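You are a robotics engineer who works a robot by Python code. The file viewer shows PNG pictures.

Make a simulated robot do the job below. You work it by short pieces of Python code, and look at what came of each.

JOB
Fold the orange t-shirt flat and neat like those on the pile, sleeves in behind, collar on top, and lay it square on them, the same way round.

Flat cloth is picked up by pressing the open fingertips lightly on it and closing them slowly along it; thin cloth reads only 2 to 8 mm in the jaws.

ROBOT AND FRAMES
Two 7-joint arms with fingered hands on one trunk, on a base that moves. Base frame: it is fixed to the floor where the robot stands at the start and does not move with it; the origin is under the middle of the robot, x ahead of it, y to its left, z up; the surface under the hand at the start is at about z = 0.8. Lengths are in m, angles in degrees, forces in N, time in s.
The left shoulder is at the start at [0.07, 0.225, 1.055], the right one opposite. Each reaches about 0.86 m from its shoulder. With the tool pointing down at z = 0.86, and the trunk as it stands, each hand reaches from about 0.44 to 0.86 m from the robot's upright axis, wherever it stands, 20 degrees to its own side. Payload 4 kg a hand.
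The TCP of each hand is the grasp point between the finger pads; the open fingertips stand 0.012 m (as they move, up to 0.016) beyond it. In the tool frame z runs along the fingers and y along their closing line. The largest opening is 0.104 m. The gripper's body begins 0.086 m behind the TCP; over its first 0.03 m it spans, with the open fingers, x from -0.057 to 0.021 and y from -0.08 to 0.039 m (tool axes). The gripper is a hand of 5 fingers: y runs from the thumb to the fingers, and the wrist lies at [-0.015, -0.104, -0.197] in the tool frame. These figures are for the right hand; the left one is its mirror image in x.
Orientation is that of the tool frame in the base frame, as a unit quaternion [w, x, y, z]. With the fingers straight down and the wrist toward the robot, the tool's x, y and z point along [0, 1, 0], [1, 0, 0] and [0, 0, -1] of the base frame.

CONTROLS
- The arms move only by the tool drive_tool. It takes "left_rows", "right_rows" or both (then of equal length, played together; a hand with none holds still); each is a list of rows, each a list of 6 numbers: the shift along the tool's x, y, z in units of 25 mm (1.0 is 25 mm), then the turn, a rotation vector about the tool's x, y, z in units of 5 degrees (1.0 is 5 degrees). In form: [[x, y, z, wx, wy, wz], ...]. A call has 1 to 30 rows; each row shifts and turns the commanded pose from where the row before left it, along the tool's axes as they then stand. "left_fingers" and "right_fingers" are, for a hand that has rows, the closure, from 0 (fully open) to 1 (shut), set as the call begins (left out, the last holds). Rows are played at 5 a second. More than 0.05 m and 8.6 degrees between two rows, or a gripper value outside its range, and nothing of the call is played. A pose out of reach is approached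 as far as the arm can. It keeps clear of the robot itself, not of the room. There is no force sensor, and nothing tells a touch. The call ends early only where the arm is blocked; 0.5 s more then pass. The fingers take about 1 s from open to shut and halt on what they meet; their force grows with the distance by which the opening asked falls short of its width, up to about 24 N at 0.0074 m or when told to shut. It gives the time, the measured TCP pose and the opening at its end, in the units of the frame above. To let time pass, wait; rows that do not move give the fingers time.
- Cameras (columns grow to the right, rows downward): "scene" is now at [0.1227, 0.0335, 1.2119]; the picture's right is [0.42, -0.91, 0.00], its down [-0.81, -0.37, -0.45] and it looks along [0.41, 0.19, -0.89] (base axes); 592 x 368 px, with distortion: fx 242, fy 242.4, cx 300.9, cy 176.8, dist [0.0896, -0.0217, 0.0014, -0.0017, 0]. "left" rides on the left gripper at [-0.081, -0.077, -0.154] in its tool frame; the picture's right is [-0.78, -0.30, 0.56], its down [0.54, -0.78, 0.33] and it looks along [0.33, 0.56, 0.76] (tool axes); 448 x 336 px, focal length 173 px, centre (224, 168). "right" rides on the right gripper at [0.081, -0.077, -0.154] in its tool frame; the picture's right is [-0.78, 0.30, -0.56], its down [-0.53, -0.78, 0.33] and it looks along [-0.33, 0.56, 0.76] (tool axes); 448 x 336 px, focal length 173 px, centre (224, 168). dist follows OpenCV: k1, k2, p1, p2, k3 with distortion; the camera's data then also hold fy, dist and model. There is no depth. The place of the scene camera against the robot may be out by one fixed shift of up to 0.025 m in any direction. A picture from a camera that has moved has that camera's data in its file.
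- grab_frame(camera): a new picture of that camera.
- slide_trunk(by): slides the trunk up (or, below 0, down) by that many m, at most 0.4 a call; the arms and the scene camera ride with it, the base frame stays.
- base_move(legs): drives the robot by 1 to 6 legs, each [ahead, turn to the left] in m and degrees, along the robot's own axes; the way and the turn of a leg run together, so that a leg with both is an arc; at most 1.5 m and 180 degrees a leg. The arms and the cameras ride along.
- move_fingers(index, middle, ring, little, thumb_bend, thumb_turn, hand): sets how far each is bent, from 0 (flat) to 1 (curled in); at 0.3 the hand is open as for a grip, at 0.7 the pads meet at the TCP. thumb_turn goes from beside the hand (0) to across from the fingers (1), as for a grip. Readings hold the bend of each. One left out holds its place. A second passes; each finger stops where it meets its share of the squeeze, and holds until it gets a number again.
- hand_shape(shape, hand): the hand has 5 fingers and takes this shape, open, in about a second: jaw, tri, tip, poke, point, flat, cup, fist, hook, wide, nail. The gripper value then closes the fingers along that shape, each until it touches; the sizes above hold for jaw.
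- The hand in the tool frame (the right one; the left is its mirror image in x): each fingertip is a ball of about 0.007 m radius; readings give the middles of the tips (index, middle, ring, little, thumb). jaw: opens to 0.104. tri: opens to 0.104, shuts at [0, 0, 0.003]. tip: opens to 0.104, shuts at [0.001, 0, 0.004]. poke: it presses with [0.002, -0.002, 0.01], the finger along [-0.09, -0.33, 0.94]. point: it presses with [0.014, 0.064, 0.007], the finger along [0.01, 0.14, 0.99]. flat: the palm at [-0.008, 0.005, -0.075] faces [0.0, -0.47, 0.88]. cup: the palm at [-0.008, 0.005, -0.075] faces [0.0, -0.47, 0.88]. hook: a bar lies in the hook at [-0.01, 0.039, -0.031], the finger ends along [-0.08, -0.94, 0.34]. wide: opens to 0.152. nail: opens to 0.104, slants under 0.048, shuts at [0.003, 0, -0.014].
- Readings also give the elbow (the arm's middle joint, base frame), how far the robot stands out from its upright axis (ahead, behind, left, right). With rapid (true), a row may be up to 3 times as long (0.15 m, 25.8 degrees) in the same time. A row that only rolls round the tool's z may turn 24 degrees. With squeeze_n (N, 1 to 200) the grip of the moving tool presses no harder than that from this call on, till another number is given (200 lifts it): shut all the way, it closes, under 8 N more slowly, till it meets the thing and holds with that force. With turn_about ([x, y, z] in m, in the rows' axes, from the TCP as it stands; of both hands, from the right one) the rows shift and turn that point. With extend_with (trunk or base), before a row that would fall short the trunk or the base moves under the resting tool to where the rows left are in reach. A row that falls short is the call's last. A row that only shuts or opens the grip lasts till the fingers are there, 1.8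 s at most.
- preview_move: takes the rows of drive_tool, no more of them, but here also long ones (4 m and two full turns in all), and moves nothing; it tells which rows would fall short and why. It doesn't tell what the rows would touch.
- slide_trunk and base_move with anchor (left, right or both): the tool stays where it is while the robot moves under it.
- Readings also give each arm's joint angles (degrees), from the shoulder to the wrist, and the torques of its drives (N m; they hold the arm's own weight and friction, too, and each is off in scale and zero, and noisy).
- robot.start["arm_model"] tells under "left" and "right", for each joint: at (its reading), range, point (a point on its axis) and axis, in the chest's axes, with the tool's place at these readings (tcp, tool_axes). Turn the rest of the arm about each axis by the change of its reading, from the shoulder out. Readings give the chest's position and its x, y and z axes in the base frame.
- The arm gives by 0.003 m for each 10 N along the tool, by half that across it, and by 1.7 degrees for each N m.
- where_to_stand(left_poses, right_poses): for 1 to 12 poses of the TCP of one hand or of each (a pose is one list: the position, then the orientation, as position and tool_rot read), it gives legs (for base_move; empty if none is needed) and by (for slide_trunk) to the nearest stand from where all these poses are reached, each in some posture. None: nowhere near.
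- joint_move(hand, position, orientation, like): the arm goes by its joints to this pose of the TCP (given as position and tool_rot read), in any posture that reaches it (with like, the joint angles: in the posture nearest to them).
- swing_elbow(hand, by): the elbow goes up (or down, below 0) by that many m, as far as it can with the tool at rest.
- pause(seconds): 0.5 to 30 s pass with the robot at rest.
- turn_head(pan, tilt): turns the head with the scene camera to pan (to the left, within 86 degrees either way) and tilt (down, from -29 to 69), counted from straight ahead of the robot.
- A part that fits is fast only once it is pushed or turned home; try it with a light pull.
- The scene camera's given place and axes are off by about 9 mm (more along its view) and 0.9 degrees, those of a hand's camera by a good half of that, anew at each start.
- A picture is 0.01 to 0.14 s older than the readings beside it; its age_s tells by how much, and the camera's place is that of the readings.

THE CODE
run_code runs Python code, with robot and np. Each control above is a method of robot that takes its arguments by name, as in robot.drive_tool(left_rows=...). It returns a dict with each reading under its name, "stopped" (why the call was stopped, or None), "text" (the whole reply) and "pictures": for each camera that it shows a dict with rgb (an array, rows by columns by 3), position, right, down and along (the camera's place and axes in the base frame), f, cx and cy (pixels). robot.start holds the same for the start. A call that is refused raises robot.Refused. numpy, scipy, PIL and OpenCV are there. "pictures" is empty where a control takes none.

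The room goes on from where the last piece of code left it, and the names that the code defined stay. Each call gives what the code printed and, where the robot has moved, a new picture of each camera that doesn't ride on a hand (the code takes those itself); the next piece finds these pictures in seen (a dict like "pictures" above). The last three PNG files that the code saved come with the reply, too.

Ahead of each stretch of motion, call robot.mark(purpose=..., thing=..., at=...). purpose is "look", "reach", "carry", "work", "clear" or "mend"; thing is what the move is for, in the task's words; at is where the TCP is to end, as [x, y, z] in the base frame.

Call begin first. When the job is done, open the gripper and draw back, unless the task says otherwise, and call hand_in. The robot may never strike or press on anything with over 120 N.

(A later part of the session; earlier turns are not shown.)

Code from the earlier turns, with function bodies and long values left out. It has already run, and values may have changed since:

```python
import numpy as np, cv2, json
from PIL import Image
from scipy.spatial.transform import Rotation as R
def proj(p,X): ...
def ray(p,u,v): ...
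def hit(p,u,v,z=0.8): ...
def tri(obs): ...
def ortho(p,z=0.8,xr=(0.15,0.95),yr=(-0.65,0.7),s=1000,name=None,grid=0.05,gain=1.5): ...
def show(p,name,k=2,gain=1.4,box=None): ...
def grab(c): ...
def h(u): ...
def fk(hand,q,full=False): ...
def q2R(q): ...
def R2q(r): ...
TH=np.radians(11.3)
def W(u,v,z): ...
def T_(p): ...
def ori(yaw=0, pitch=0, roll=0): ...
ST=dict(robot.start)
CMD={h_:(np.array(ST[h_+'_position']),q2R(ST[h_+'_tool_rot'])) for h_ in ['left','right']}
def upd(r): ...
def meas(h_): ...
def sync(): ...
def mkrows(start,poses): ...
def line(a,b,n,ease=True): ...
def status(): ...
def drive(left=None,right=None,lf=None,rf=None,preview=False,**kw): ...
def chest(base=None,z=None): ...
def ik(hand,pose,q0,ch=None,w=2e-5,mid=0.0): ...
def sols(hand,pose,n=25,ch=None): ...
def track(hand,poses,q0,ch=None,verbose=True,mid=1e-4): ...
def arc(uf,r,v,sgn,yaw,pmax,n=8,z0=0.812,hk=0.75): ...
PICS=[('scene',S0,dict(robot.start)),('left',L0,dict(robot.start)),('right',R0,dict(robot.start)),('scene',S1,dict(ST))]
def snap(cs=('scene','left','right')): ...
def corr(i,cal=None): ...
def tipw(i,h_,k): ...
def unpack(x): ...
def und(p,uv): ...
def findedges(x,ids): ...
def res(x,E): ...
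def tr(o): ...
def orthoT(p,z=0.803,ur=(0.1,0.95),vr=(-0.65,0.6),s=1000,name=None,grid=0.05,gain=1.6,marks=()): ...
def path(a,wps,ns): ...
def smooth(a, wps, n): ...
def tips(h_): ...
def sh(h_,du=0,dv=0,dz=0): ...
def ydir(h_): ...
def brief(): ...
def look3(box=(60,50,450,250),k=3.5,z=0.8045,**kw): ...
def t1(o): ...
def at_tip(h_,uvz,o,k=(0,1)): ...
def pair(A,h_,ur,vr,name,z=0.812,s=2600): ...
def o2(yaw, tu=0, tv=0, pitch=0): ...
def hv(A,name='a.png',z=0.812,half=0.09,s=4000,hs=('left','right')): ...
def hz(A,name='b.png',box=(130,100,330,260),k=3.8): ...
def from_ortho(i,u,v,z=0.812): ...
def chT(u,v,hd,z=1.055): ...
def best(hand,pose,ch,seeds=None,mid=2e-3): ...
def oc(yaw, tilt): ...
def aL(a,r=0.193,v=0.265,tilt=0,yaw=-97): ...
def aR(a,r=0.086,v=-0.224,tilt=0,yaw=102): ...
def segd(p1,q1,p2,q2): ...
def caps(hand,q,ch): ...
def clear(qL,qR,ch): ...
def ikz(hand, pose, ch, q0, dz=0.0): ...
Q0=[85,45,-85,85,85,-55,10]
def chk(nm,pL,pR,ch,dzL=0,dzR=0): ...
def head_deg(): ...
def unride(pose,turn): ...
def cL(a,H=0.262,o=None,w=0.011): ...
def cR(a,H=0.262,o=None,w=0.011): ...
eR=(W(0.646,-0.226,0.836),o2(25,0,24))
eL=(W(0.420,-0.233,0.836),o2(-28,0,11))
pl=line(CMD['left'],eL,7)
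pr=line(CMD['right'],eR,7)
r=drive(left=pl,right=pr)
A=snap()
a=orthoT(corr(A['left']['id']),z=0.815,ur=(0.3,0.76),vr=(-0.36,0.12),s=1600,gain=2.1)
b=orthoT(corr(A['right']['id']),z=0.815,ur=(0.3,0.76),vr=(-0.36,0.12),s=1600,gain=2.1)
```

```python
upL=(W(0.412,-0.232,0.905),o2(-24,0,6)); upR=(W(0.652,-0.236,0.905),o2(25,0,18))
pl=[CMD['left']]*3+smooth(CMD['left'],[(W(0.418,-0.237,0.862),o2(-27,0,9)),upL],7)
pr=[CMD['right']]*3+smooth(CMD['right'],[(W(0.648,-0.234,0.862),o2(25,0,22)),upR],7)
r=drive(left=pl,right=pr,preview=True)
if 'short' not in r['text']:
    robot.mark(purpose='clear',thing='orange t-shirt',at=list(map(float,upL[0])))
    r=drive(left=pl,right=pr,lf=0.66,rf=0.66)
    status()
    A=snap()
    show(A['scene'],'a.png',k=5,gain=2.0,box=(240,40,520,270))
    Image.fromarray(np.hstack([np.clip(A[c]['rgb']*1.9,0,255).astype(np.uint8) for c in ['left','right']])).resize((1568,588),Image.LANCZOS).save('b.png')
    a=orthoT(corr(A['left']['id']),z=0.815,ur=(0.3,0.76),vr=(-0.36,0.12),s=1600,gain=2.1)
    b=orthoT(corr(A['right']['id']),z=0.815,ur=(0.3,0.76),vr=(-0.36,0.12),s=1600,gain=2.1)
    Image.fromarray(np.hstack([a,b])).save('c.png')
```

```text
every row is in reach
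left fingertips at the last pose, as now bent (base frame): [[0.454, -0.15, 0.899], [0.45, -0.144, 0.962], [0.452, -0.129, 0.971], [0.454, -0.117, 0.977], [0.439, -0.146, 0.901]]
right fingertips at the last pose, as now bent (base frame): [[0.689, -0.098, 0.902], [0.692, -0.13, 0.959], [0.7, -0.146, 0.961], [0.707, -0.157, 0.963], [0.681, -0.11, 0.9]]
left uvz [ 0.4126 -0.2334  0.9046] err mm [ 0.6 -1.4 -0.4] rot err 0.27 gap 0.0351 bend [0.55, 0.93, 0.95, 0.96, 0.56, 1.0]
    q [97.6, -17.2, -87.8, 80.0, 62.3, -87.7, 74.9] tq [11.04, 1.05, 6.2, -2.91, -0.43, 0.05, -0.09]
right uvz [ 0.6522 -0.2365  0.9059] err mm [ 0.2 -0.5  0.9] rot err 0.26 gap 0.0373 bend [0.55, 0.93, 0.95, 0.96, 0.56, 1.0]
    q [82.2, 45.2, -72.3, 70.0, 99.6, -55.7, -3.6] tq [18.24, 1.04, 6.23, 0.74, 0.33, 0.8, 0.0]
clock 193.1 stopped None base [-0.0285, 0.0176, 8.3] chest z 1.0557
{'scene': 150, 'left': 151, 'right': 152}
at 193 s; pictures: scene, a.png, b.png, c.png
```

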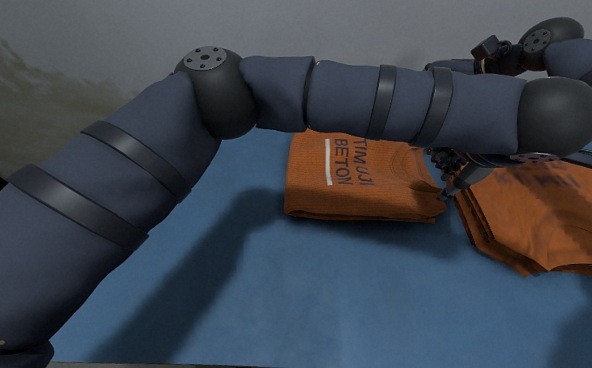

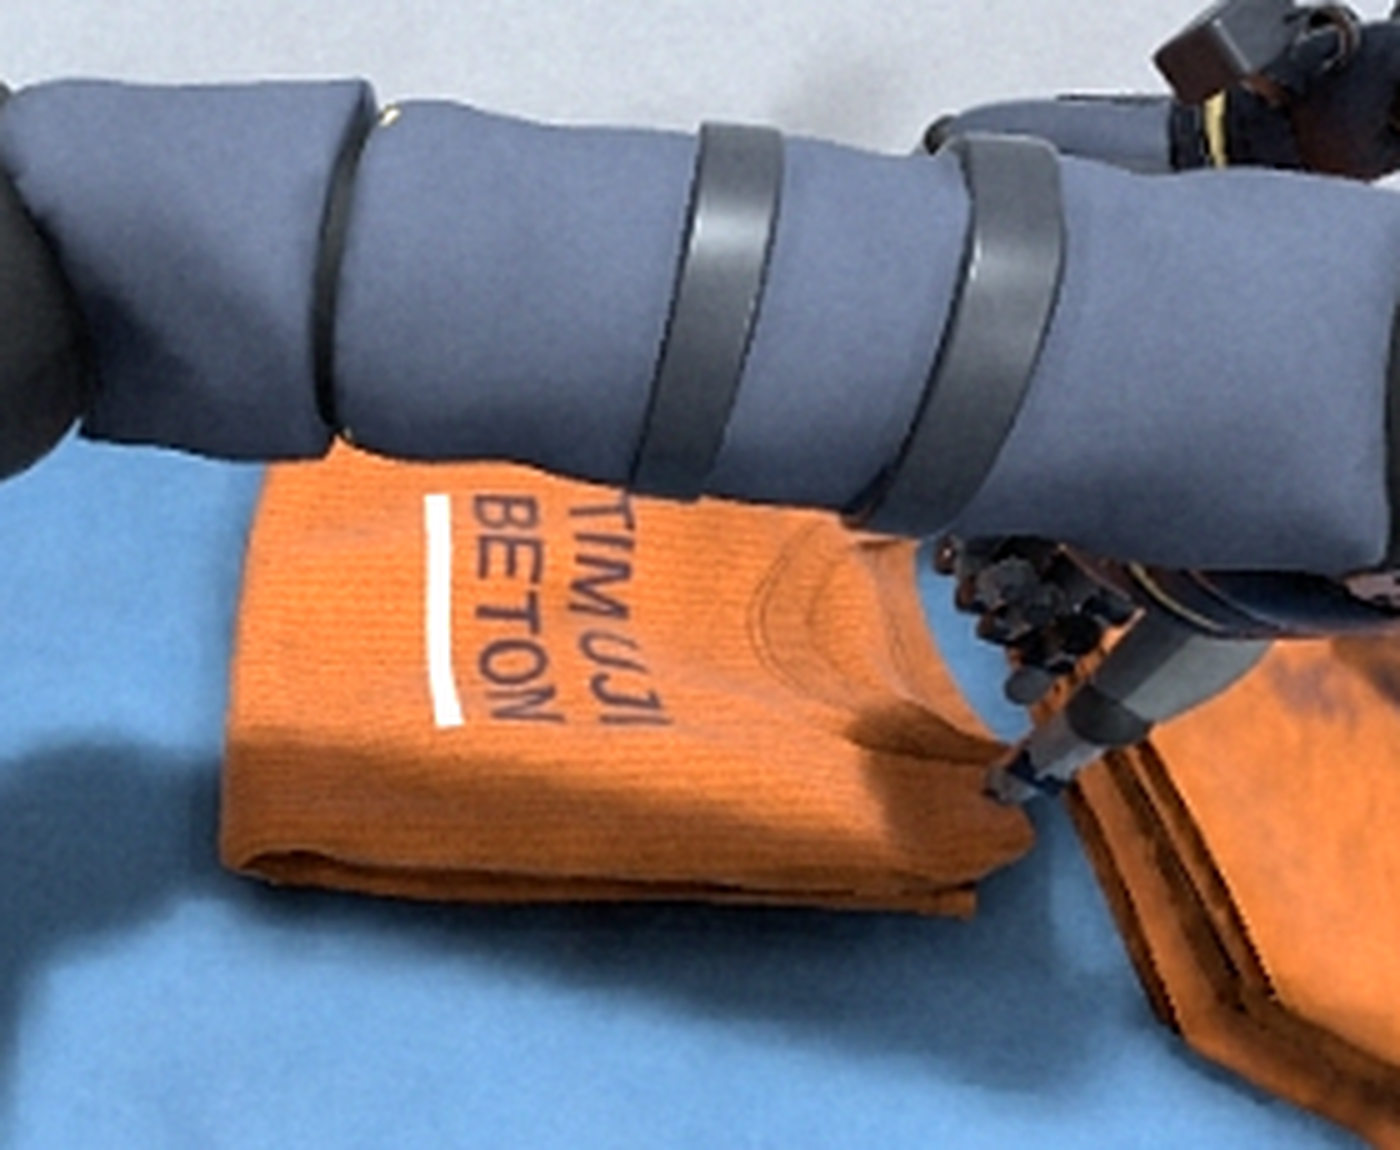

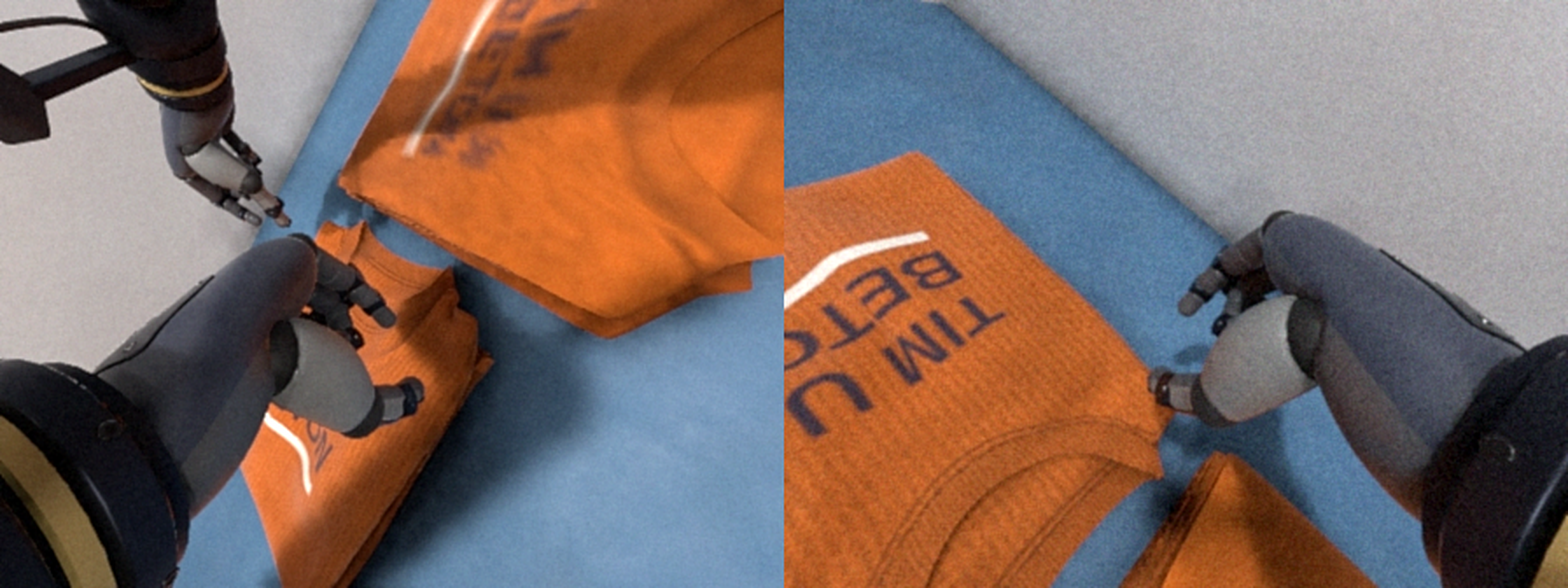

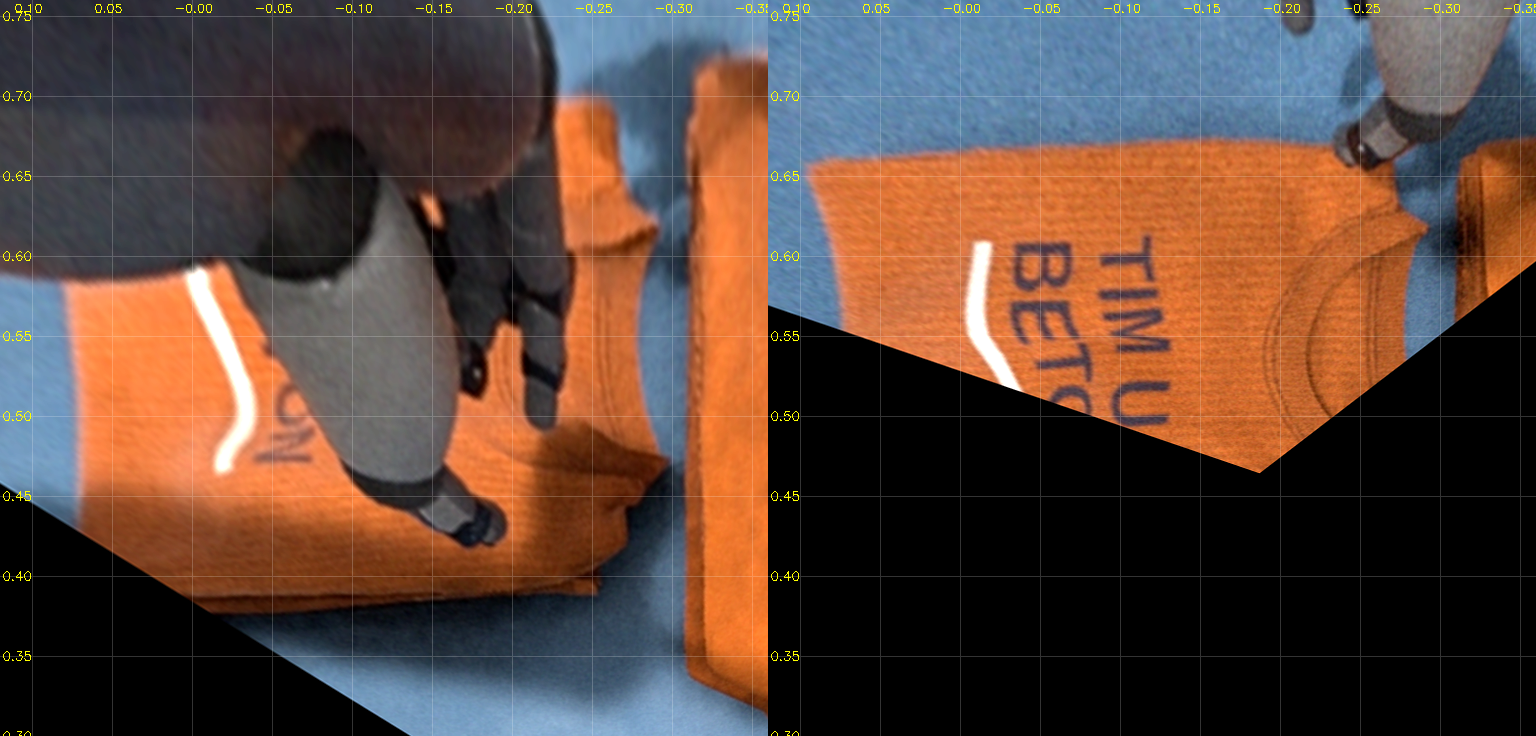

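```python
print({k:v for k,v in ST.items() if k not in('pictures','arm_model','text')})
print(Q0)
for i,(c,p,s) in enumerate(PICS):
    if c=='scene':
        a=p['along']; print(i,round(s['clock']),'pan',round(np.degrees(np.arctan2(a[1],a[0]))),'tilt',round(-np.degrees(np.arcsin(a[2]))),s['robot x, y, heading'],end=' | ')
```

```text
{'stopped': None, 'clock': 193.1, 'left_position': [0.4503, -0.148, 0.9046], 'left_tool_rot': [-0.046, 0.781, 0.623, 0.026], 'left_finger_gap': 0.0351, 'left_shape': 'tip', 'left_bend': [0.55, 0.93, 0.95, 0.96, 0.56, 1.0], 'left_fingertips': [[-0.0007, 0.0243, 0.0039], [0.0086, -0.0046, -0.0476], [0.0255, -0.0065, -0.0547], [0.0357, -0.009, -0.0612], [0.0002, -0.0257, 0.003]], 'left_joint angles': [97.6, -17.2, -87.8, 80.0, 62.3, -87.7, 74.9], 'left_joint torques': [11.04, 1.05, 6.2, -2.91, -0.43, 0.05, -0.09], 'left_elbow': [0.331, 0.179, 1.098], 'right_position': [0.6859, -0.1041, 0.9059], 'right_tool_rot': [-0.096, 0.447, 0.881, 0.125], 'right_finger_gap': 0.0373, 'right_shape': 'tip', 'right_bend': [0.55, 0.93, 0.95, 0.96, 0.56, 1.0], 'right_fingertips': [[0.0001, 0.0251, 0.0038], [-0.0086, -0.0034, -0.0482], [-0.0249, -0.0071, -0.0544], [-0.0355, -0.0078, -0.0615], [0.0001, -0.0266, 0.0036]], 'right_joint angles': [82.2, 45.2, -72.3, 70.0, 99.6, -55.7, -3.6], 'right_joint torques': [18.24, 1.04, 6.23, 0.74, 0.33, 0.8, 0.0], 'right_elbow': [0.349, -0.378, 1.028], 'trunk travel left (down, up)': [-0.55, 0.39], 'robot x, y, heading': [-0.0285, 0.0176, 8.3], 'stands out': [0.74, 0.27, 0.31, 0.52], 'chest position': [-0.0259, 0.0173, 1.0557], 'chest axes': [[0.9896, 0.144, -0.0002], [-0.144, 0.9896, 0.0003], [0.0002, -0.0003, 1.0]], 'head pan, tilt': [6.0, 50.0], "left joints allow a turn about the tool's z of": [100.0, -10.0], "right joints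 allow a turn about the tool's z of": [110.0, -50.0]}
[85, 45, -85, 85, 85, -55, 10]
0 0 pan 25 tilt 63 [0.0016, -0.0025, 0.1] | 3 2 pan -15 tilt 58 [0.0016, -0.0025, 0.1] | 4 11 pan 14 tilt 55 [0.0016, -0.0025, 0.1] | 7 14 pan 14 tilt 55 [0.0016, -0.0025, 0.1] | 14 20 pan 14 tilt 55 [0.0016, -0.0025, 0.1] | 17 24 pan 14 tilt 55 [0.0016, -0.0025, 0.1] | 20 27 pan 14 tilt 55 [0.0016, -0.0025, 0.1] | 23 30 pan 14 tilt 55 [0.0016, -0.0025, 0.1] | 26 34 pan 14 tilt 55 [0.0016, -0.0025, 0.1] | 29 37 pan 14 tilt 55 [0.0016, -0.0025, 0.1] | 32 40 pan 14 tilt 55 [0.0016, -0.0025, 0.1] | 35 44 pan 14 tilt 55 [0.0016, -0.0025, 0.1] | 38 46 pan 14 tilt 55 [0.0016, -0.0025, 0.1] | 41 49 pan 14 tilt 55 [0.0016, -0.0025, 0.1] | 44 51 pan 14 tilt 55 [0.0016, -0.0025, 0.1] | 47 56 pan 14 tilt 55 [0.0016, -0.0025, 0.1] | 50 58 pan 14 tilt 55 [0.0016, -0.0025, 0.1] | 53 64 pan 14 tilt 55 [0.0016, -0.0025, 0.1] | 56 68 pan 14 tilt 55 [0.0016, -0.0025, 0.1] | 59 69 pan 14 tilt 55 [0.0016, -0.0025, 0.1] | 62 70 pan 14 tilt 55 [0.0016, -0.0025, 0.1] | 65 71 pan 14 tilt 55 [0.0016, -0.0025, 0.1] | 68 74 pan 14 tilt 55 [0.0016, -0.0025, 0.1] | 71 79 pan 14 tilt 55 [0.0016, -0.0025, 0.1] | 74 81 pan 14 tilt 55 [0.0016, -0.0025, 0.1] | 77 86 pan 14 tilt 55 [0.0016, -0.0025, 0.1] | 80 89 pan 14 tilt 55 [0.0016, -0.0025, 0.1] | 83 92 pan 15 tilt 47 [-0.216, -0.0247, 11.9] | 86 96 pan 15 tilt 47 [-0.216, -0.0247, 11.9] | 93 102 pan 15 tilt 47 [-0.216, -0.0247, 11.9] | 96 112 pan 15 tilt 56 [-0.0237, 0.0174, 11.9] | 99 118 pan 15 tilt 56 [-0.0236, 0.0174, 11.9] | 102 128 pan 15 tilt 56 [-0.0237, 0.0174, 11.9] | 105 134 pan 15 tilt 56 [-0.0237, 0.0174, 11.9] | 108 138 pan 15 tilt 56 [-0.0237, 0.0174, 11.9] | 111 151 pan 39 tilt 54 [-0.0246, 0.0195, 60.7] | 116 154 pan 39 tilt 54 [-0.0246, 0.0195, 60.7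] | 117 156 pan 39 tilt 54 [-0.0246, 0.0195, 60.7] | 120 159 pan 39 tilt 54 [-0.0246, 0.0195, 60.7] | 123 162 pan 39 tilt 54 [-0.0246, 0.0195, 60.7] | 126 172 pan 14 tilt 50 [-0.0285, 0.0176, 8.3] | 129 175 pan 14 tilt 50 [-0.0285, 0.0176, 8.3] | 132 175 pan 14 tilt 50 [-0.0285, 0.0176, 8.3] | 135 179 pan 14 tilt 50 [-0.0285, 0.0176, 8.3] | 138 179 pan 14 tilt 50 [-0.0285, 0.0176, 8.3] | 141 182 pan 14 tilt 50 [-0.0285, 0.0176, 8.3] | 144 187 pan 14 tilt 50 [-0.0285, 0.0176, 8.3] | 147 190 pan 14 tilt 50 [-0.0285, 0.0176, 8.3] | 150 193 pan 14 tilt 50 [-0.0285, 0.0176, 8.3] |
at 193 s; pictures: none, as the robot has not moved
```

```python
pkL=(W(0.405,-0.225,0.812),o2(0)); pkR=(W(0.65,-0.225,0.812),o2(20))
for hd in [-15,-25,-35,-45]:
    print('heading',hd)
    chk('pick',pkL,pkR,chT(-0.022,0.022,hd,1.055))
    chk('pick z1.15',pkL,pkR,chT(-0.022,0.022,hd,1.15))
    for zc in [1.25,1.35]:
        ch=chT(-0.022,0.022,hd,zc)
        chk(f'hang0 {zc}',(W(0.43,-0.1,1.20),o2(0)),(W(0.66,-0.1,1.20),o2(20)),ch)
        chk(f'far {zc}',(W(0.63,-0.335,1.18),o2(-90)),(W(0.63,-0.567,1.18),o2(-70)),ch)
    for zc in [1.055,1.15,1.25]:
        ch=chT(-0.022,0.022,hd,zc)
        chk(f'end {zc}',(W(0.35,-0.335,0.875),o2(-90)),(W(0.35,-0.567,0.875),o2(-70)),ch)
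```

```text
heading -15
pick                   L [  86.   -6.  -94.   91.   52. -100.  111.] 0.0  R [ 86.  20. -91.  60.  84. -49.   6.] 0.0  clear 0.005
pick z1.15             L [  78.   -8. -103.   86.   45.  -93.  115.] 0.0  R [ 78.  17. -93.  53.  83. -40.   3.] 0.0  clear 0.029
hang0 1.25             L [ 104.   15.  -77.  109.   72. -112.  102.] 0.0  R [102.   2. -84.  48.  87. -67.  12.] 0.0  clear -0.002
far 1.25               L [101. -20. -90.   9. 121. -62. -48.] 0.051  R [100.  12. -65.   7.  36. -75.  50.] 0.013  clear 0.123
hang0 1.35             L [  94.   16.  -85.  114.   61. -107.  107.] 0.0  R [ 94.   6. -88.  55.  81. -59.  18.] 0.0  clear 0.014
far 1.35               L [ 91. -20. -90.  10. 118. -57. -51.] 0.044  R [ 92.  12. -80.   7.  51. -69.  55.] 0.005  clear 0.124
end 1.055              L [ 91.  -7. -89.  78.  83. -55.  13.] 0.0  R [ 96.  77. -94. 108.  55. -89.  86.] 0.0  clear 0.103
end 1.15               L [ 83.  -8. -96.  76.  77. -47.  13.] 0.0  R [ 65.  75. -75. 107.  44. -83.  91.] 0.0  clear 0.103
end 1.25               L [  75.  -10. -104.   69.   73.  -37.   11.] 0.0  R [ 46.  69. -67. 100.  34. -75.  95.] 0.0  clear 0.103
heading -25
pick                   L [  86.    5.  -94.  100.   53. -104.  117.] 0.0  R [ 86.   0. -92.  40.  93. -49.  -7.] 0.0  clear -0.014
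pick z1.15             L [  78.    4. -103.   95.   45.  -97.  121.] 0.0  R [ 78.  -5. -96.  29.  98. -41. -16.] 0.0  clear 0.006
hang0 1.25             L [ 109.   27.  -82.  117.   78. -112.  108.] 0.0  R [105. -20. -90.  20. 102. -64.  -4.] 0.003  clear -0.056
far 1.25               L [100. -12. -72.   7. 102. -71. -47.] 0.023  R [ 99.   1. -75.   7.  47. -69.  53.] 0.039  clear 0.094
hang0 1.35             L [  94.   27.  -85.  123.   63. -111.  113.] 0.0  R [ 94. -15. -87.  33.  89. -57.   3.] 0.0  clear -0.026
far 1.35               L [ 91. -12. -73.   7. 102. -65. -51.] 0.016  R [ 91.   1. -82.   7.  51. -63.  57.] 0.032  clear 0.094
end 1.055              L [ 91.   6. -89.  89.  78. -57.  22.] 0.0  R [ 93.  60. -91. 100.  55. -89.  86.] 0.0  clear 0.103
end 1.15               L [ 84.   6. -96.  87.  70. -48.  24.] 0.0  R [ 78.  59. -87.  99.  45. -82.  90.] 0.0  clear 0.103
end 1.25               L [  75.    3. -103.   80.   63.  -39.   24.] 0.0  R [ 64.  55. -85.  92.  36. -74.  94.] 0.0  clear 0.103
heading -35
pick                   L [  86.   17.  -94.  109.   54. -108.  123.] 0.0  R [ 85. -20. -90.  18. 100. -49. -22.] 0.013  clear -0.038
pick z1.15             L [  78.   16. -103.  104.   45. -100.  127.] 0.0  R [ 75. -20. -90.  16.  96. -39. -25.] 0.023  clear -0.028
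hang0 1.25             L [ 115.   39.  -87.  125.   84. -112.  114.] 0.0  R [105. -20. -90.  36. 100. -53.   3.] 0.041  clear -0.037
far 1.25               L [101.   6. -85.  22. 112. -73. -40.] 0.0  R [ 98.  -9. -70.   7.  41. -63.  55.] 0.066  clear 0.072
hang0 1.35             L [  98.   40.  -88.  131.   67. -112.  120.] 0.0  R [ 94. -20. -90.  38.  90. -48.   5.] 0.034  clear -0.028
far 1.35               L [ 92.  12. -89.  34. 112. -62. -38.] 0.0  R [ 90.  -9. -77.   7.  45. -57.  59.] 0.061  clear 0.077
end 1.055              L [ 91.  20. -89.  99.  74. -58.  30.] 0.0  R [ 92.  43. -90.  91.  55. -87.  83.] 0.0  clear 0.103
end 1.15               L [ 83.  19. -95.  98.  64. -50.  32.] 0.0  R [ 81.  42. -91.  89.  46. -80.  88.] 0.0  clear 0.103
end 1.25               L [  75.   17. -102.   91.   54.  -41.   34.] 0.0  R [ 71.  39. -92.  82.  38. -71.  92.] 0.0  clear 0.103
heading -45
pick                   L [  86.   30.  -94.  118.   56. -111.  129.] 0.0  R [ 83. -20. -90.  34.  91. -40. -13.] 0.054  clear -0.036
pick z1.15             L [  77.   28. -102.  113.   45. -103.  132.] 0.0  R [ 73. -20. -90.  32.  85. -33. -16.] 0.064  clear -0.019
hang0 1.25             L [ 125.   52.  -95.  132.   89. -112.  118.] 0.0  R [104. -20. -90.  49.  97. -42.   9.] 0.087  clear -0.027
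far 1.25               L [102.  30. -90.  49. 110. -68. -27.] 0.0  R [ 97. -19. -68.   7.  39. -57.  57.] 0.096  clear 0.075
hang0 1.35             L [ 104.   53.  -93.  139.   71. -112.  125.] 0.0  R [ 92. -20. -90.  51.  84. -39.  11.] 0.083  clear -0.022
far 1.35               L [ 93.  34. -90.  56. 107. -59. -27.] 0.0  R [ 88. -19. -71.   7.  37. -52.  61.] 0.091  clear 0.08
end 1.055              L [ 92.  34. -89. 109.  71. -60.  36.] 0.0  R [ 92.  27. -89.  79.  55. -84.  79.] 0.0  clear 0.103
end 1.15               L [ 83.  33. -95. 107.  59. -52.  39.] 0.0  R [ 83.  26. -92.  77.  48. -77.  84.] 0.0  clear 0.103
end 1.25               L [  73.   30. -100.  100.   47.  -44.   42.] 0.0  R [ 74.  23. -95.  70.  41. -68.  87.] 0.0  clear 0.103
at 193 s; pictures: none, as the robot has not moved
```

```python
for (bv,hd) in [(-0.2,0),(-0.26,0),(-0.32,0),(-0.26,8),(-0.2,-8)]:
    print('stand',bv,hd)
    chk('pick',pkL,pkR,chT(-0.015,bv,hd,1.055))
    chk('pick z1.15',pkL,pkR,chT(-0.015,bv,hd,1.15))
    zc=1.25; ch=chT(-0.015,bv,hd,zc)
    chk(f'hang0 {zc}',(W(0.43,-0.2,1.15),o2(-15)),(W(0.66,-0.25,1.15),o2(10)),ch)
    chk(f'mid {zc}',(W(0.48,-0.25,1.2),o2(-45)),(W(0.645,-0.415,1.2),o2(-25)),ch)
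    chk(f'far {zc}',(W(0.64,-0.335,1.16),o2(-90)),(W(0.64,-0.567,1.16),o2(-70)),ch)
    for zc in [1.15,1.25]:
        chk(f'end {zc}',(W(0.37,-0.335,0.875),o2(-90)),(W(0.37,-0.567,0.875),o2(-70)),chT(-0.015,bv,hd,zc))
a=np.vstack([np.hstack([PICS[i][1]['rgb'] for i in r_]) for r_ in [(0,3),(83,93)]])
Image.fromarray(np.clip(a*1.7,0,255).astype(np.uint8)).resize((1539,957),Image.LANCZOS).save('a.png')
```

```text
stand -0.2 0
pick                   L [ 86.  15. -96. 123.  48. -98. 107.] 0.0  R [ 86.  20. -92.  77.  62. -57.  45.] 0.0  clear 0.098
pick z1.15             L [  78.   14. -107.  117.   36.  -91.  111.] 0.0  R [ 78.  18. -96.  72.  55. -49.  48.] 0.0  clear 0.103
hang0 1.25             L [ 98.  25. -79. 122.  67. -92.  80.] 0.0  R [ 99.  20. -86.  75.  70. -72.  47.] 0.0  clear 0.103
mid 1.25               L [103.  22. -79. 102.  83. -73.  38.] 0.0  R [105.  34. -87.  81.  65. -91.  69.] 0.0  clear 0.105
far 1.25               L [100. -19. -90.   7. 127. -79. -63.] 0.013  R [ 101.   39.  -90.   70.   59. -105.   93.] 0.0  clear 0.112
end 1.15               L [ 84.  13. -97. 104.  80. -46.   3.] 0.0  R [  69.   74.  -84.  135.   47. -108.  129.] 0.0  clear 0.103
end 1.25               L [  75.   11. -105.   97.   72.  -37.    1.] 0.0  R [  49.   69.  -82.  127.   32. -100.  132.] 0.0  clear 0.103
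stand -0.26 0
pick                   L [ 86.  27. -96. 130.  46. -96. 104.] 0.0  R [ 86.  11. -92.  70.  61. -59.  48.] 0.0  clear 0.105
pick z1.15             L [  78.   25. -107.  125.   32.  -89.  108.] 0.0  R [ 78.   9. -97.  65.  54. -50.  50.] 0.0  clear 0.108
hang0 1.25             L [ 99.  37. -80. 128.  70. -89.  75.] 0.0  R [ 98.  11. -85.  68.  68. -74.  49.] 0.0  clear 0.103
mid 1.25               L [104.  32. -80. 107.  87. -71.  34.] 0.0  R [104.  27. -85.  79.  64. -94.  73.] 0.0  clear 0.105
far 1.25               L [ 99. -11. -79.  14. 116. -84. -64.] 0.0  R [ 101.   33.  -89.   70.   59. -109.   99.] 0.0  clear 0.103
end 1.15               L [ 83.  23. -97. 112.  81. -46.  -0.] 0.0  R [  82.   62. -100.  136.   54. -112.  143.] 0.0  clear 0.103
end 1.25               L [  74.   21. -105.  105.   72.  -38.   -3.] 0.0  R [  63.   58.  -98.  127.   38. -106.  144.] 0.0  clear 0.103
stand -0.32 0
pick                   L [ 85.  39. -96. 136.  44. -92.  98.] 0.0  R [ 86.   1. -92.  61.  61. -59.  48.] 0.0  clear 0.106
pick z1.15             L [  76.   38. -107.  130.   28.  -85.  102.] 0.0  R [ 78.  -1. -98.  55.  56. -50.  50.] 0.0  clear 0.108
hang0 1.25             L [101.  50. -81. 131.  73. -84.  68.] 0.0  R [ 98.   1. -85.  59.  66. -74.  50.] 0.0  clear 0.103
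mid 1.25               L [106.  42. -83. 111.  92. -69.  27.] 0.0  R [103.  18. -84.  74.  62. -96.  76.] 0.0  clear 0.105
far 1.25               L [ 99.   4. -86.  33. 123. -81. -60.] 0.0  R [ 100.   26.  -87.   69.   60. -112.  104.] 0.0  clear 0.103
end 1.15               L [ 83.  34. -97. 118.  84. -47.  -7.] 0.0  R [  90.   47. -108.  134.   64. -112.  157.] 0.0  clear 0.104
end 1.25               L [  73.   32. -103.  110.   75.  -38.  -11.] 0.0  R [  70.   46. -105.  126.   45. -109.  155.] 0.0  clear 0.103
stand -0.26 8
pick                   L [ 86.  18. -96. 124.  47. -92.  99.] 0.0  R [ 86.  24. -92.  81.  58. -61.  53.] 0.0  clear 0.115
pick z1.15             L [  78.   17. -107.  119.   33.  -85.  103.] 0.0  R [ 77.  22. -95.  76.  50. -53.  57.] 0.0  clear 0.115
hang0 1.25             L [ 99.  27. -80. 121.  69. -86.  71.] 0.0  R [ 99.  24. -86.  79.  67. -76.  55.] 0.0  clear 0.103
mid 1.25               L [103.  22. -79. 100.  87. -70.  29.] 0.0  R [106.  39. -87.  88.  65. -96.  77.] 0.0  clear 0.105
far 1.25               L [100. -20. -90.  11. 129. -79. -66.] 0.021  R [ 103.   46.  -91.   80.   61. -111.  102.] 0.0  clear 0.114
end 1.15               L [ 84.  13. -97. 105.  86. -47.  -8.] 0.0  R [  80.   74.  -99.  141.   54. -112.  145.] 0.003  clear 0.104
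end 1.25               L [  75.   11. -105.   98.   80.  -38.  -11.] 0.0  R [  49.   69.  -86.  133.   34. -106.  145.] 0.0  clear 0.103
stand -0.2 -8
pick                   L [  86.   23.  -96.  129.   48. -101.  112.] 0.0  R [ 86.   7. -92.  66.  66. -55.  38.] 0.0  clear 0.082
pick z1.15             L [  78.   22. -108.  123.   35.  -94.  116.] 0.0  R [ 78.   5. -97.  60.  60. -46.  40.] 0.0  clear 0.087
hang0 1.25             L [ 99.  35. -79. 128.  69. -95.  84.] 0.0  R [ 98.   7. -85.  63.  71. -70.  41.] 0.0  clear 0.103
mid 1.25               L [104.  33. -80. 109.  83. -75.  43.] 0.0  R [103.  21. -85.  71.  65. -88.  65.] 0.0  clear 0.105
far 1.25               L [ 99.  -0. -86.  30. 120. -77. -52.] 0.0  R [ 100.   24.  -88.   58.   57. -102.   89.] 0.0  clear 0.103
end 1.15               L [ 83.  23. -97. 111.  74. -47.  11.] 0.0  R [  78.   61.  -92.  129.   48. -108.  128.] 0.0  clear 0.103
end 1.25               L [  75.   20. -105.  104.   64.  -38.   10.] 0.0  R [  63.   58.  -94.  121.   35. -100.  131.] 0.0  clear 0.103
at 193 s; pictures: a.png
```

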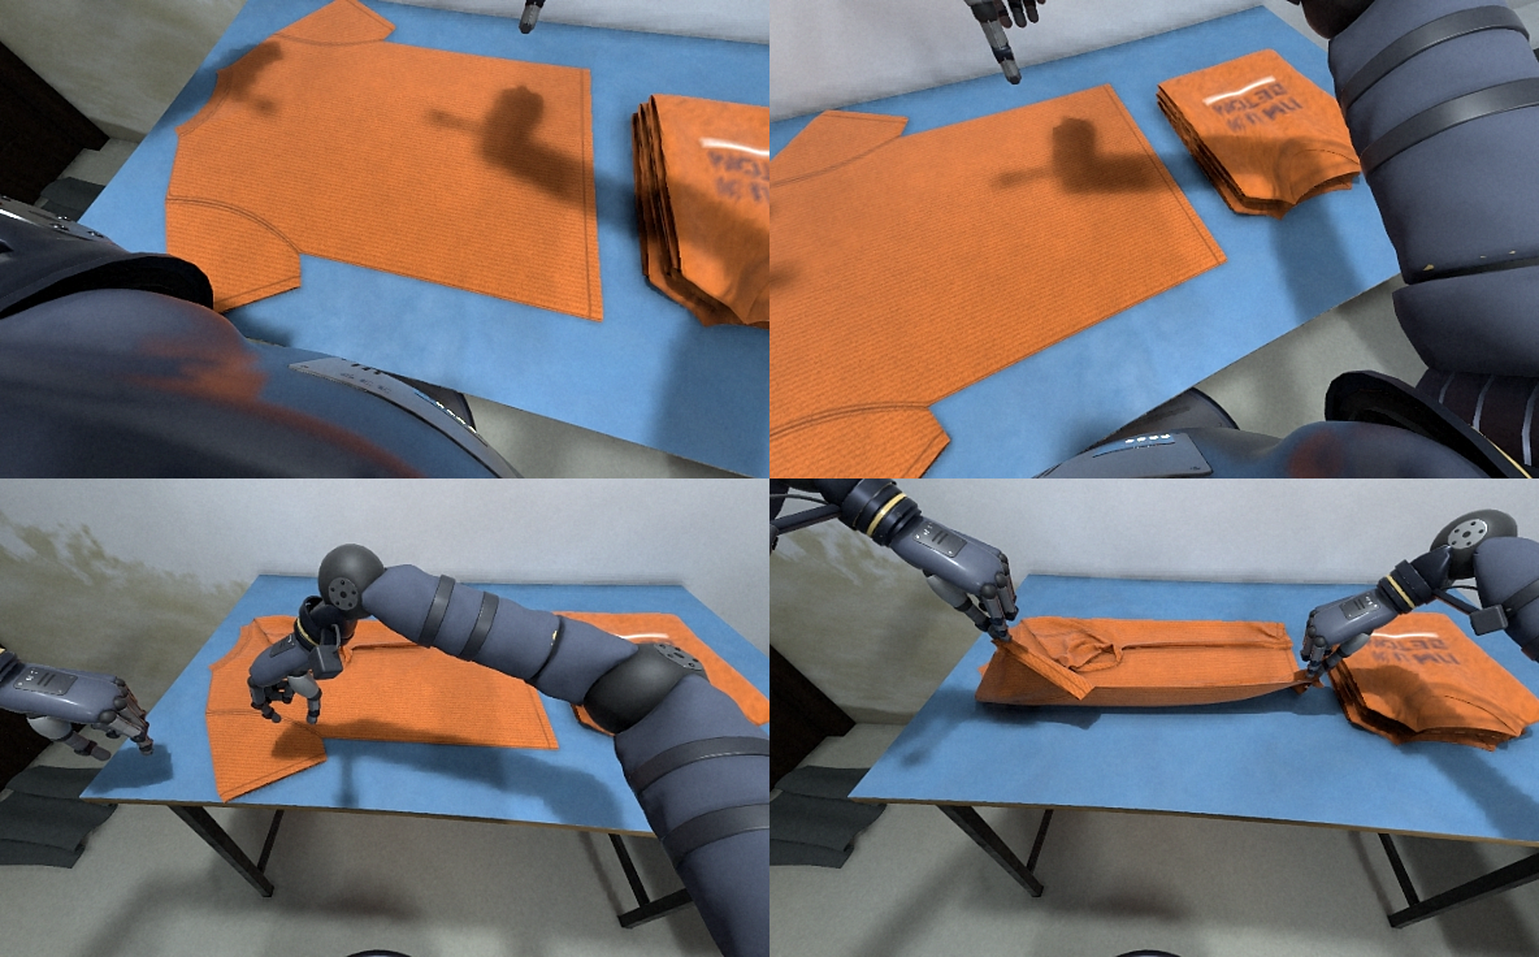

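```python
c=[]
for i,(cn,p,s) in enumerate(PICS):
    q=proj(p,W(0.0,-0.9,0.6)) if False else None
    d=W(-0.1,-0.9,0.6)-p['position']; x=d@p['right']; y=d@p['down']; z=d@p['along']
    if z>0:
        u_=p['cx']+p['f']*x/z; v_=p['cy']+p['f']*y/z
        if 0<u_<p['rgb'].shape[1] and 0<v_<p['rgb'].shape[0]: c.append((i,cn,round(u_),round(v_)))
print(c)
ids=[x[0] for x in sorted(c,key=lambda x:abs(x[2]-224))][:6]
ims=[cv2.resize(PICS[i][1]['rgb'],(448,336)) for i in ids]
while len(ims)<6: ims.append(np.zeros((336,448,3),np.uint8))
print(ids)
Image.fromarray(np.clip(np.vstack([np.hstack(ims[:3]),np.hstack(ims[3:])])*1.7,0,255).astype(np.uint8)).save('a.png')
```

```text
[(97, 'left', 295, 15), (100, 'left', 285, 7)]
[100, 97]
at 193 s; pictures: a.png
```

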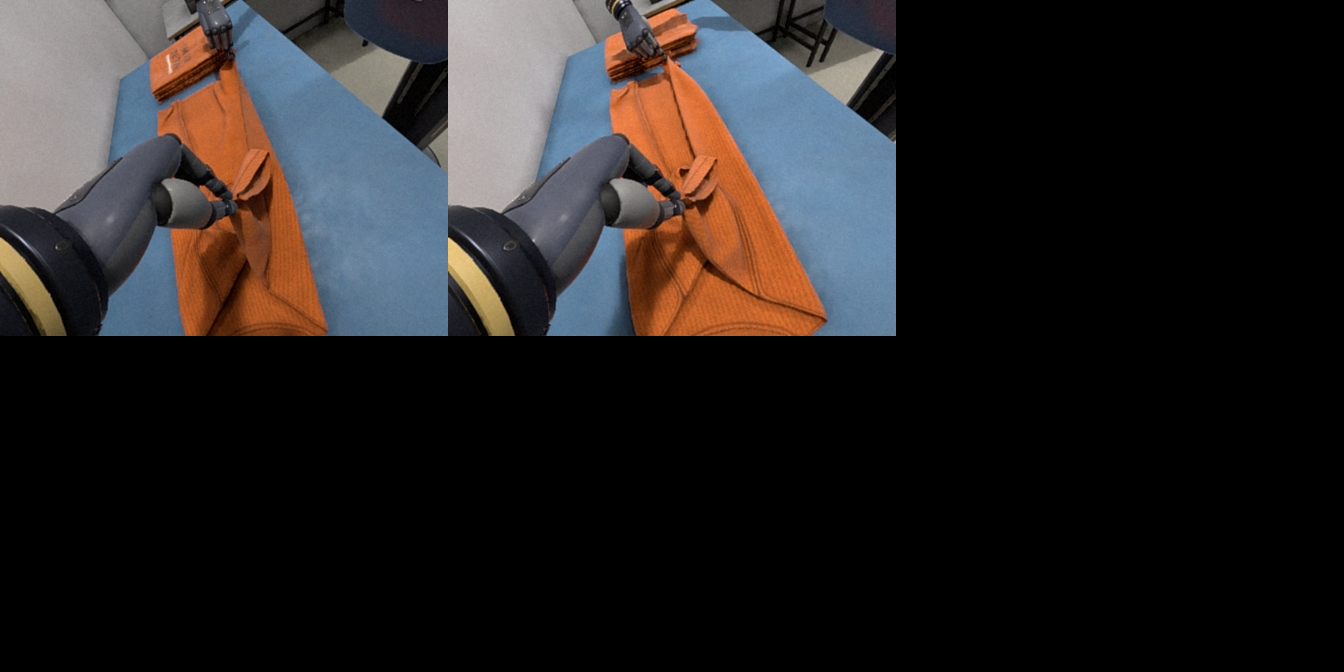

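```python
a=np.vstack([PICS[i][1]['rgb'][0:170,130:448] for i in (97,100)])
Image.fromarray(np.clip(a*2.2,0,255).astype(np.uint8)).resize((318*4,340*4),Image.LANCZOS).save('a.png')
orthoT(corr(97),z=0.0,ur=(-1.2,0.8),vr=(-2.5,0.3),s=400,grid=0.2,gain=2.2,name='b.png')
```

```text
at 193 s; pictures: a.png, b.png
```

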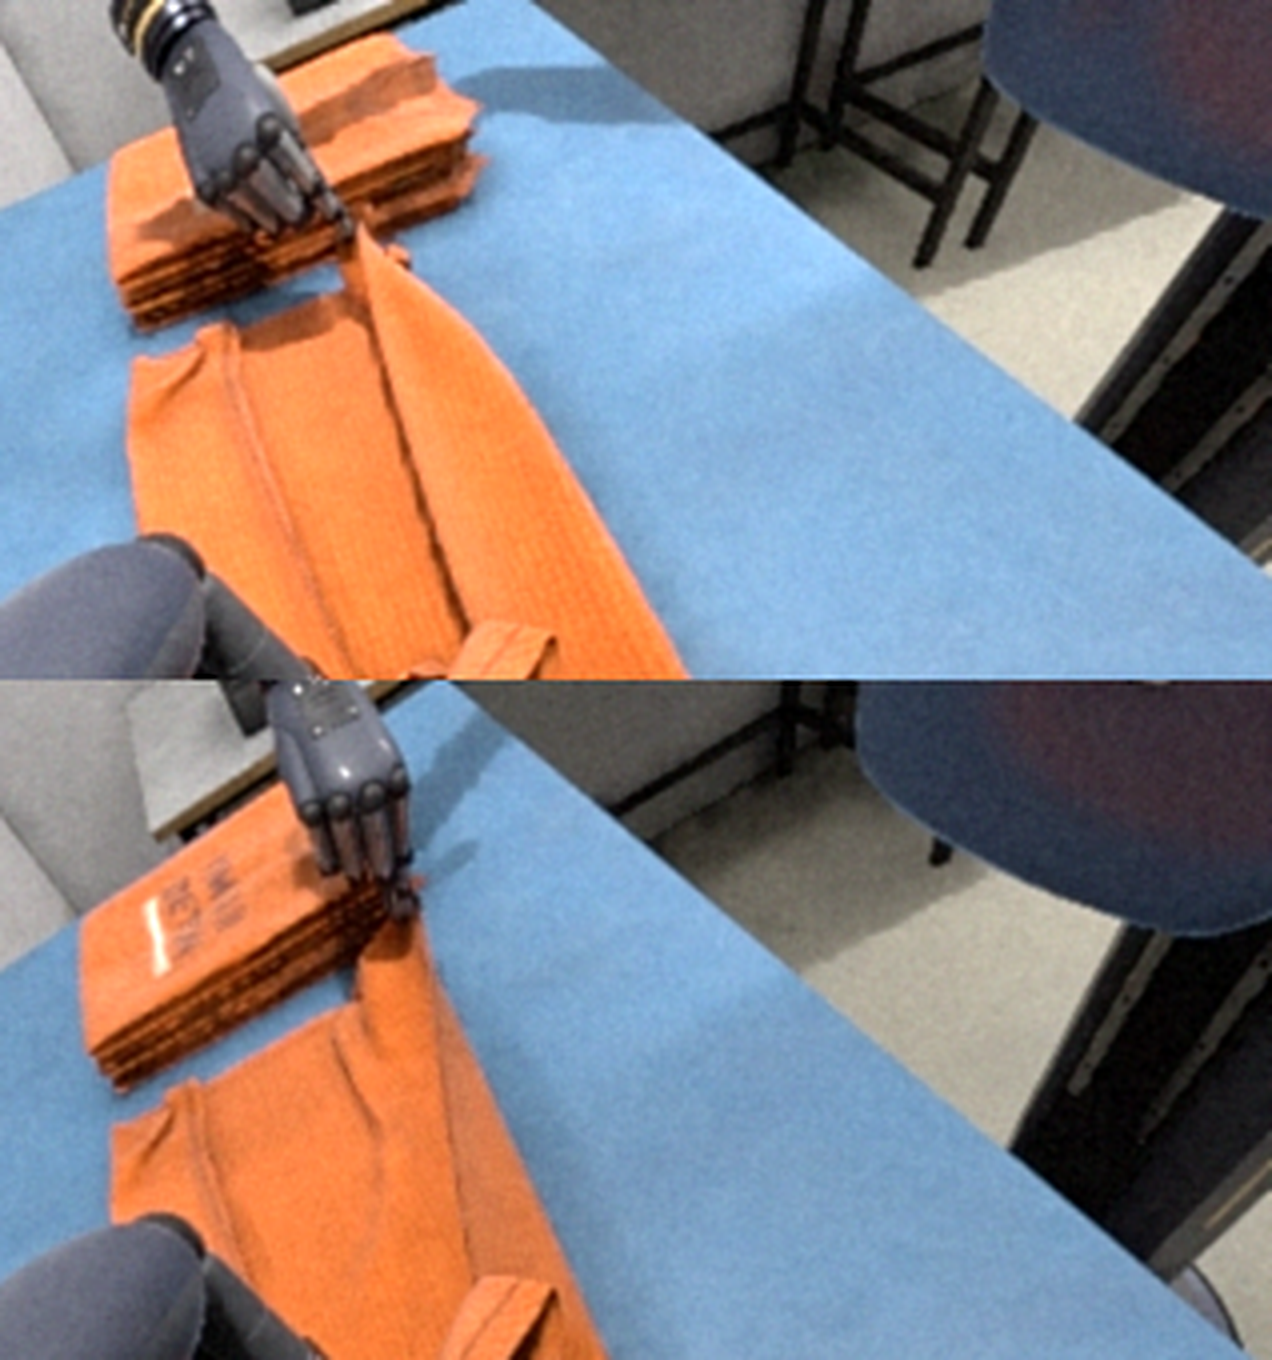

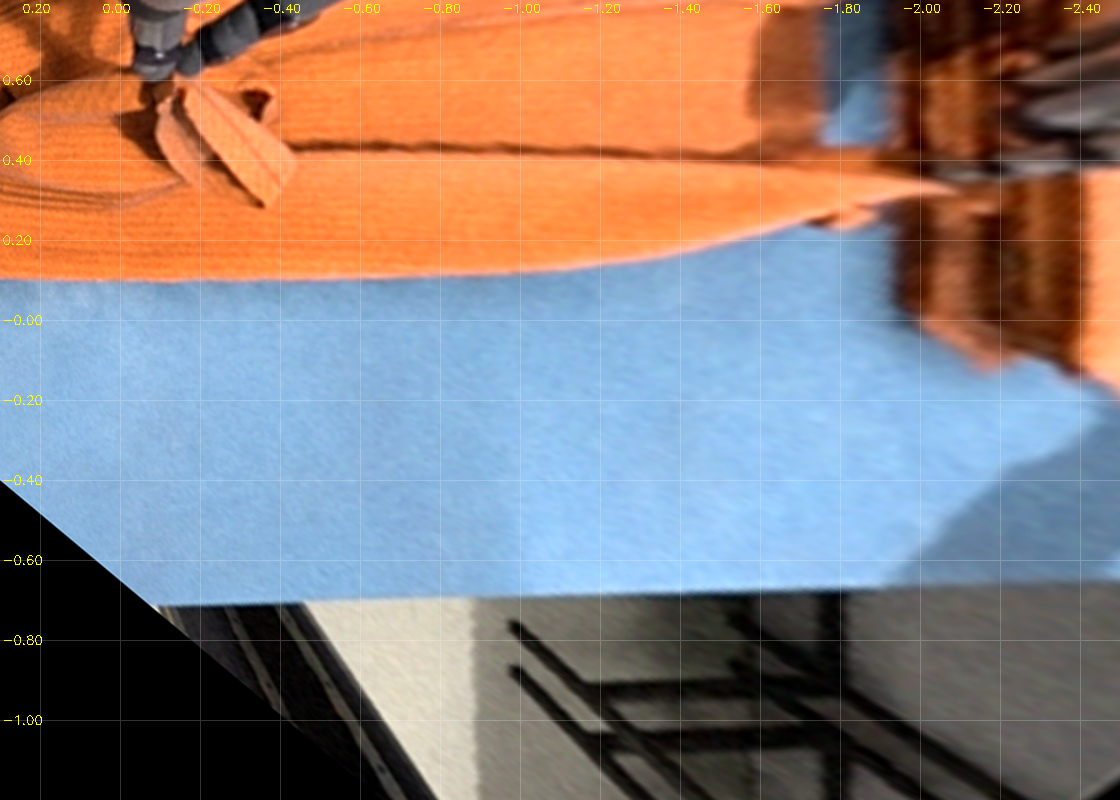

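```python
for zc in [1.15,1.2,1.25]:
    ch=chT(-0.015,-0.215,-9,zc); print(zc)
    chk('pick',pkL,pkR,ch)
    chk('lift',(W(0.41,-0.19,1.0),o2(0)),(W(0.65,-0.19,1.0),o2(20)),ch)
    chk(f'hang0',(W(0.43,-0.19,1.15),o2(-12)),(W(0.66,-0.23,1.15),o2(8)),ch)
    chk(f'mid',(W(0.48,-0.25,1.21),o2(-45)),(W(0.645,-0.415,1.21),o2(-25)),ch)
    chk(f'far',(W(0.64,-0.335,1.19),o2(-90)),(W(0.64,-0.567,1.19),o2(-70)),ch)
    chk(f'far t',(W(0.64,-0.335,1.19),o2(-85,10)),(W(0.64,-0.567,1.19),o2(-70,10)),ch)
    chk(f'half',(W(0.5,-0.335,1.0),o2(-90,10)),(W(0.5,-0.567,1.0),o2(-70,10)),ch)
    chk(f'end',(W(0.37,-0.335,0.875),o2(-90)),(W(0.37,-0.567,0.875),o2(-70)),ch)
```

```text
1.15
pick                   L [  78.   26. -108.  126.   33.  -94.  115.] 0.0  R [ 78.   1. -97.  57.  61. -46.  39.] 0.0  clear 0.086
lift                   L [  94.   35.  -83.  136.   63. -105.  104.] 0.0  R [ 94.  -2. -87.  58.  71. -63.  36.] 0.0  clear 0.073
hang0                  L [ 110.   37.  -71.  122.   83. -103.   79.] 0.0  R [107.  -5. -79.  46.  75. -78.  35.] 0.0  clear 0.073
mid                    L [115.  32. -75.  99.  95. -83.  36.] 0.0  R [113.  12. -81.  54.  68. -94.  55.] 0.0  clear 0.105
far                    L [111.  -8. -79.   7. 118. -91. -57.] 0.009  R [ 111.   12.  -85.   37.   56. -107.   75.] 0.0  clear 0.109
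far t                  L [110.   6. -82.  40. 113. -77. -42.] 0.0  R [ 111.   21.  -85.   56.   57. -104.   88.] 0.0  clear 0.105
half                   L [ 94.  26. -87.  97.  92. -56. -12.] 0.0  R [  94.   47.  -89.  110.   54. -107.  120.] 0.0  clear 0.103
end                    L [ 83.  27. -97. 114.  74. -47.  11.] 0.0  R [  79.   57.  -94.  129.   50. -109.  131.] 0.0  clear 0.103
1.2
pick                   L [  73.   25. -113.  121.   27.  -90.  117.] 0.0  R [  74.   -1. -100.   50.   60.  -41.   38.] 0.0  clear 0.087
lift                   L [  90.   35.  -90.  136.   54. -102.  107.] 0.0  R [ 90.  -2. -90.  59.  68. -59.  38.] 0.0  clear 0.077
hang0                  L [ 105.   39.  -74.  127.   77. -100.   82.] 0.0  R [102.  -2. -82.  53.  72. -75.  40.] 0.0  clear 0.082
mid                    L [111.  35. -77. 105.  90. -79.  39.] 0.0  R [108.  15. -82.  62.  67. -92.  60.] 0.0  clear 0.105
far                    L [106.  -3. -80.  19. 118. -87. -54.] 0.0  R [ 107.   17.  -86.   48.   58. -106.   82.] 0.0  clear 0.103
far t                  L [106.  10. -84.  49. 111. -71. -39.] 0.0  R [ 106.   24.  -86.   63.   56. -102.   94.] 0.0  clear 0.105
half                   L [ 90.  26. -90.  97.  87. -52. -12.] 0.0  R [  88.   47.  -90.  110.   49. -104.  123.] 0.0  clear 0.103
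end                    L [  79.   26. -101.  111.   68.  -43.   11.] 0.0  R [  72.   56.  -96.  126.   43. -105.  132.] 0.0  clear 0.103
1.25
pick                   L [  69.   23. -116.  114.   22.  -86.  119.] 0.0  R [  69.   -6. -103.   40.   62.  -34.   35.] 0.0  clear 0.087
lift                   L [ 85.  35. -97. 135.  45. -99. 109.] 0.0  R [ 86.  -2. -93.  58.  65. -55.  39.] 0.0  clear 0.08
hang0                  L [100.  40. -79. 131.  70. -97.  86.] 0.0  R [ 98.  -0. -85.  58.  69. -71.  44.] 0.0  clear 0.089
mid                    L [106.  36. -80. 111.  85. -75.  42.] 0.0  R [104.  18. -84.  68.  65. -89.  65.] 0.0  clear 0.105
far                    L [102.   3. -85.  33. 120. -79. -50.] 0.0  R [ 102.   20.  -87.   54.   57. -104.   87.] 0.0  clear 0.103
far t                  L [102.  13. -85.  56. 109. -66. -37.] 0.0  R [ 102.   27.  -87.   68.   55. -100.   98.] 0.0  clear 0.105
half                   L [ 85.  25. -93.  97.  82. -47. -12.] 0.0  R [  82.   47.  -92.  109.   44. -100.  125.] 0.0  clear 0.103
end                    L [  74.   24. -105.  107.   63.  -38.   10.] 0.0  R [  66.   54.  -97.  121.   36. -101.  134.] 0.0  clear 0.103
at 193 s; pictures: none, as the robot has not moved
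```

```python
def carry_to(pose,frm,to):
    # pose wanted at stand 'to' -> the same pose against the robot at stand 'frm' (u,v,heading)
    Q=R.from_euler('z',frm[2]-to[2],degrees=True)
    return (W(frm[0],frm[1],0)+Q.apply(pose[0]-W(to[0],to[1],0)),Q*pose[1])
def stand():
    b=ST['robot x, y, heading']; t=T_(np.array([b[0],b[1],0])); return (t[0],t[1],b[2]-np.degrees(TH))
def simlegs(s,legs):
    u,v,h=s
    for d,t in legs:
        for k in range(100):
            h+=t/200; u+=d/100*np.cos(np.radians(h)); v+=d/100*np.sin(np.radians(h)); h+=t/200
        print('  ',round(u,3),round(v,3),round(h,1))
    return u,v,h
s0=stand(); print(s0)
legs=[[-0.2,0],[0,-51],[0.262,0],[0.062,45]]
s1=simlegs(s0,legs)
aL=carry_to((W(0.41,-0.222,0.905),o2(0)),s0,s1); aR=carry_to((W(0.66,-0.222,0.905),o2(20)),s0,s1)
print(T_(aL[0]),T_(aR[0]))
pl=line(CMD['left'],aL,11); pr=line(CMD['right'],aR,11)
r=drive(left=pl,right=pr,preview=True)
```

```text
(np.float64(-0.02449886562991016), np.float64(0.022843283101332146), np.float64(-3.0000000000000018))
   -0.224 0.033 -3.0
   -0.224 0.033 -54.0
   -0.07 -0.179 -54.0
   -0.019 -0.21 -9.0
[0.40309337 0.0559409  0.905     ] [0.65172384 0.08207302 0.905     ]
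every row is in reach
left fingertips at the last pose, as now bent (base frame): [[0.408, 0.14, 0.901], [0.378, 0.139, 0.952], [0.37, 0.155, 0.96], [0.365, 0.164, 0.966], [0.36, 0.125, 0.902]]
right fingertips at the last pose, as now bent (base frame): [[0.643, 0.223, 0.902], [0.626, 0.199, 0.954], [0.632, 0.184, 0.961], [0.638, 0.174, 0.968], [0.602, 0.192, 0.903]]
at 194 s; pictures: scene
```

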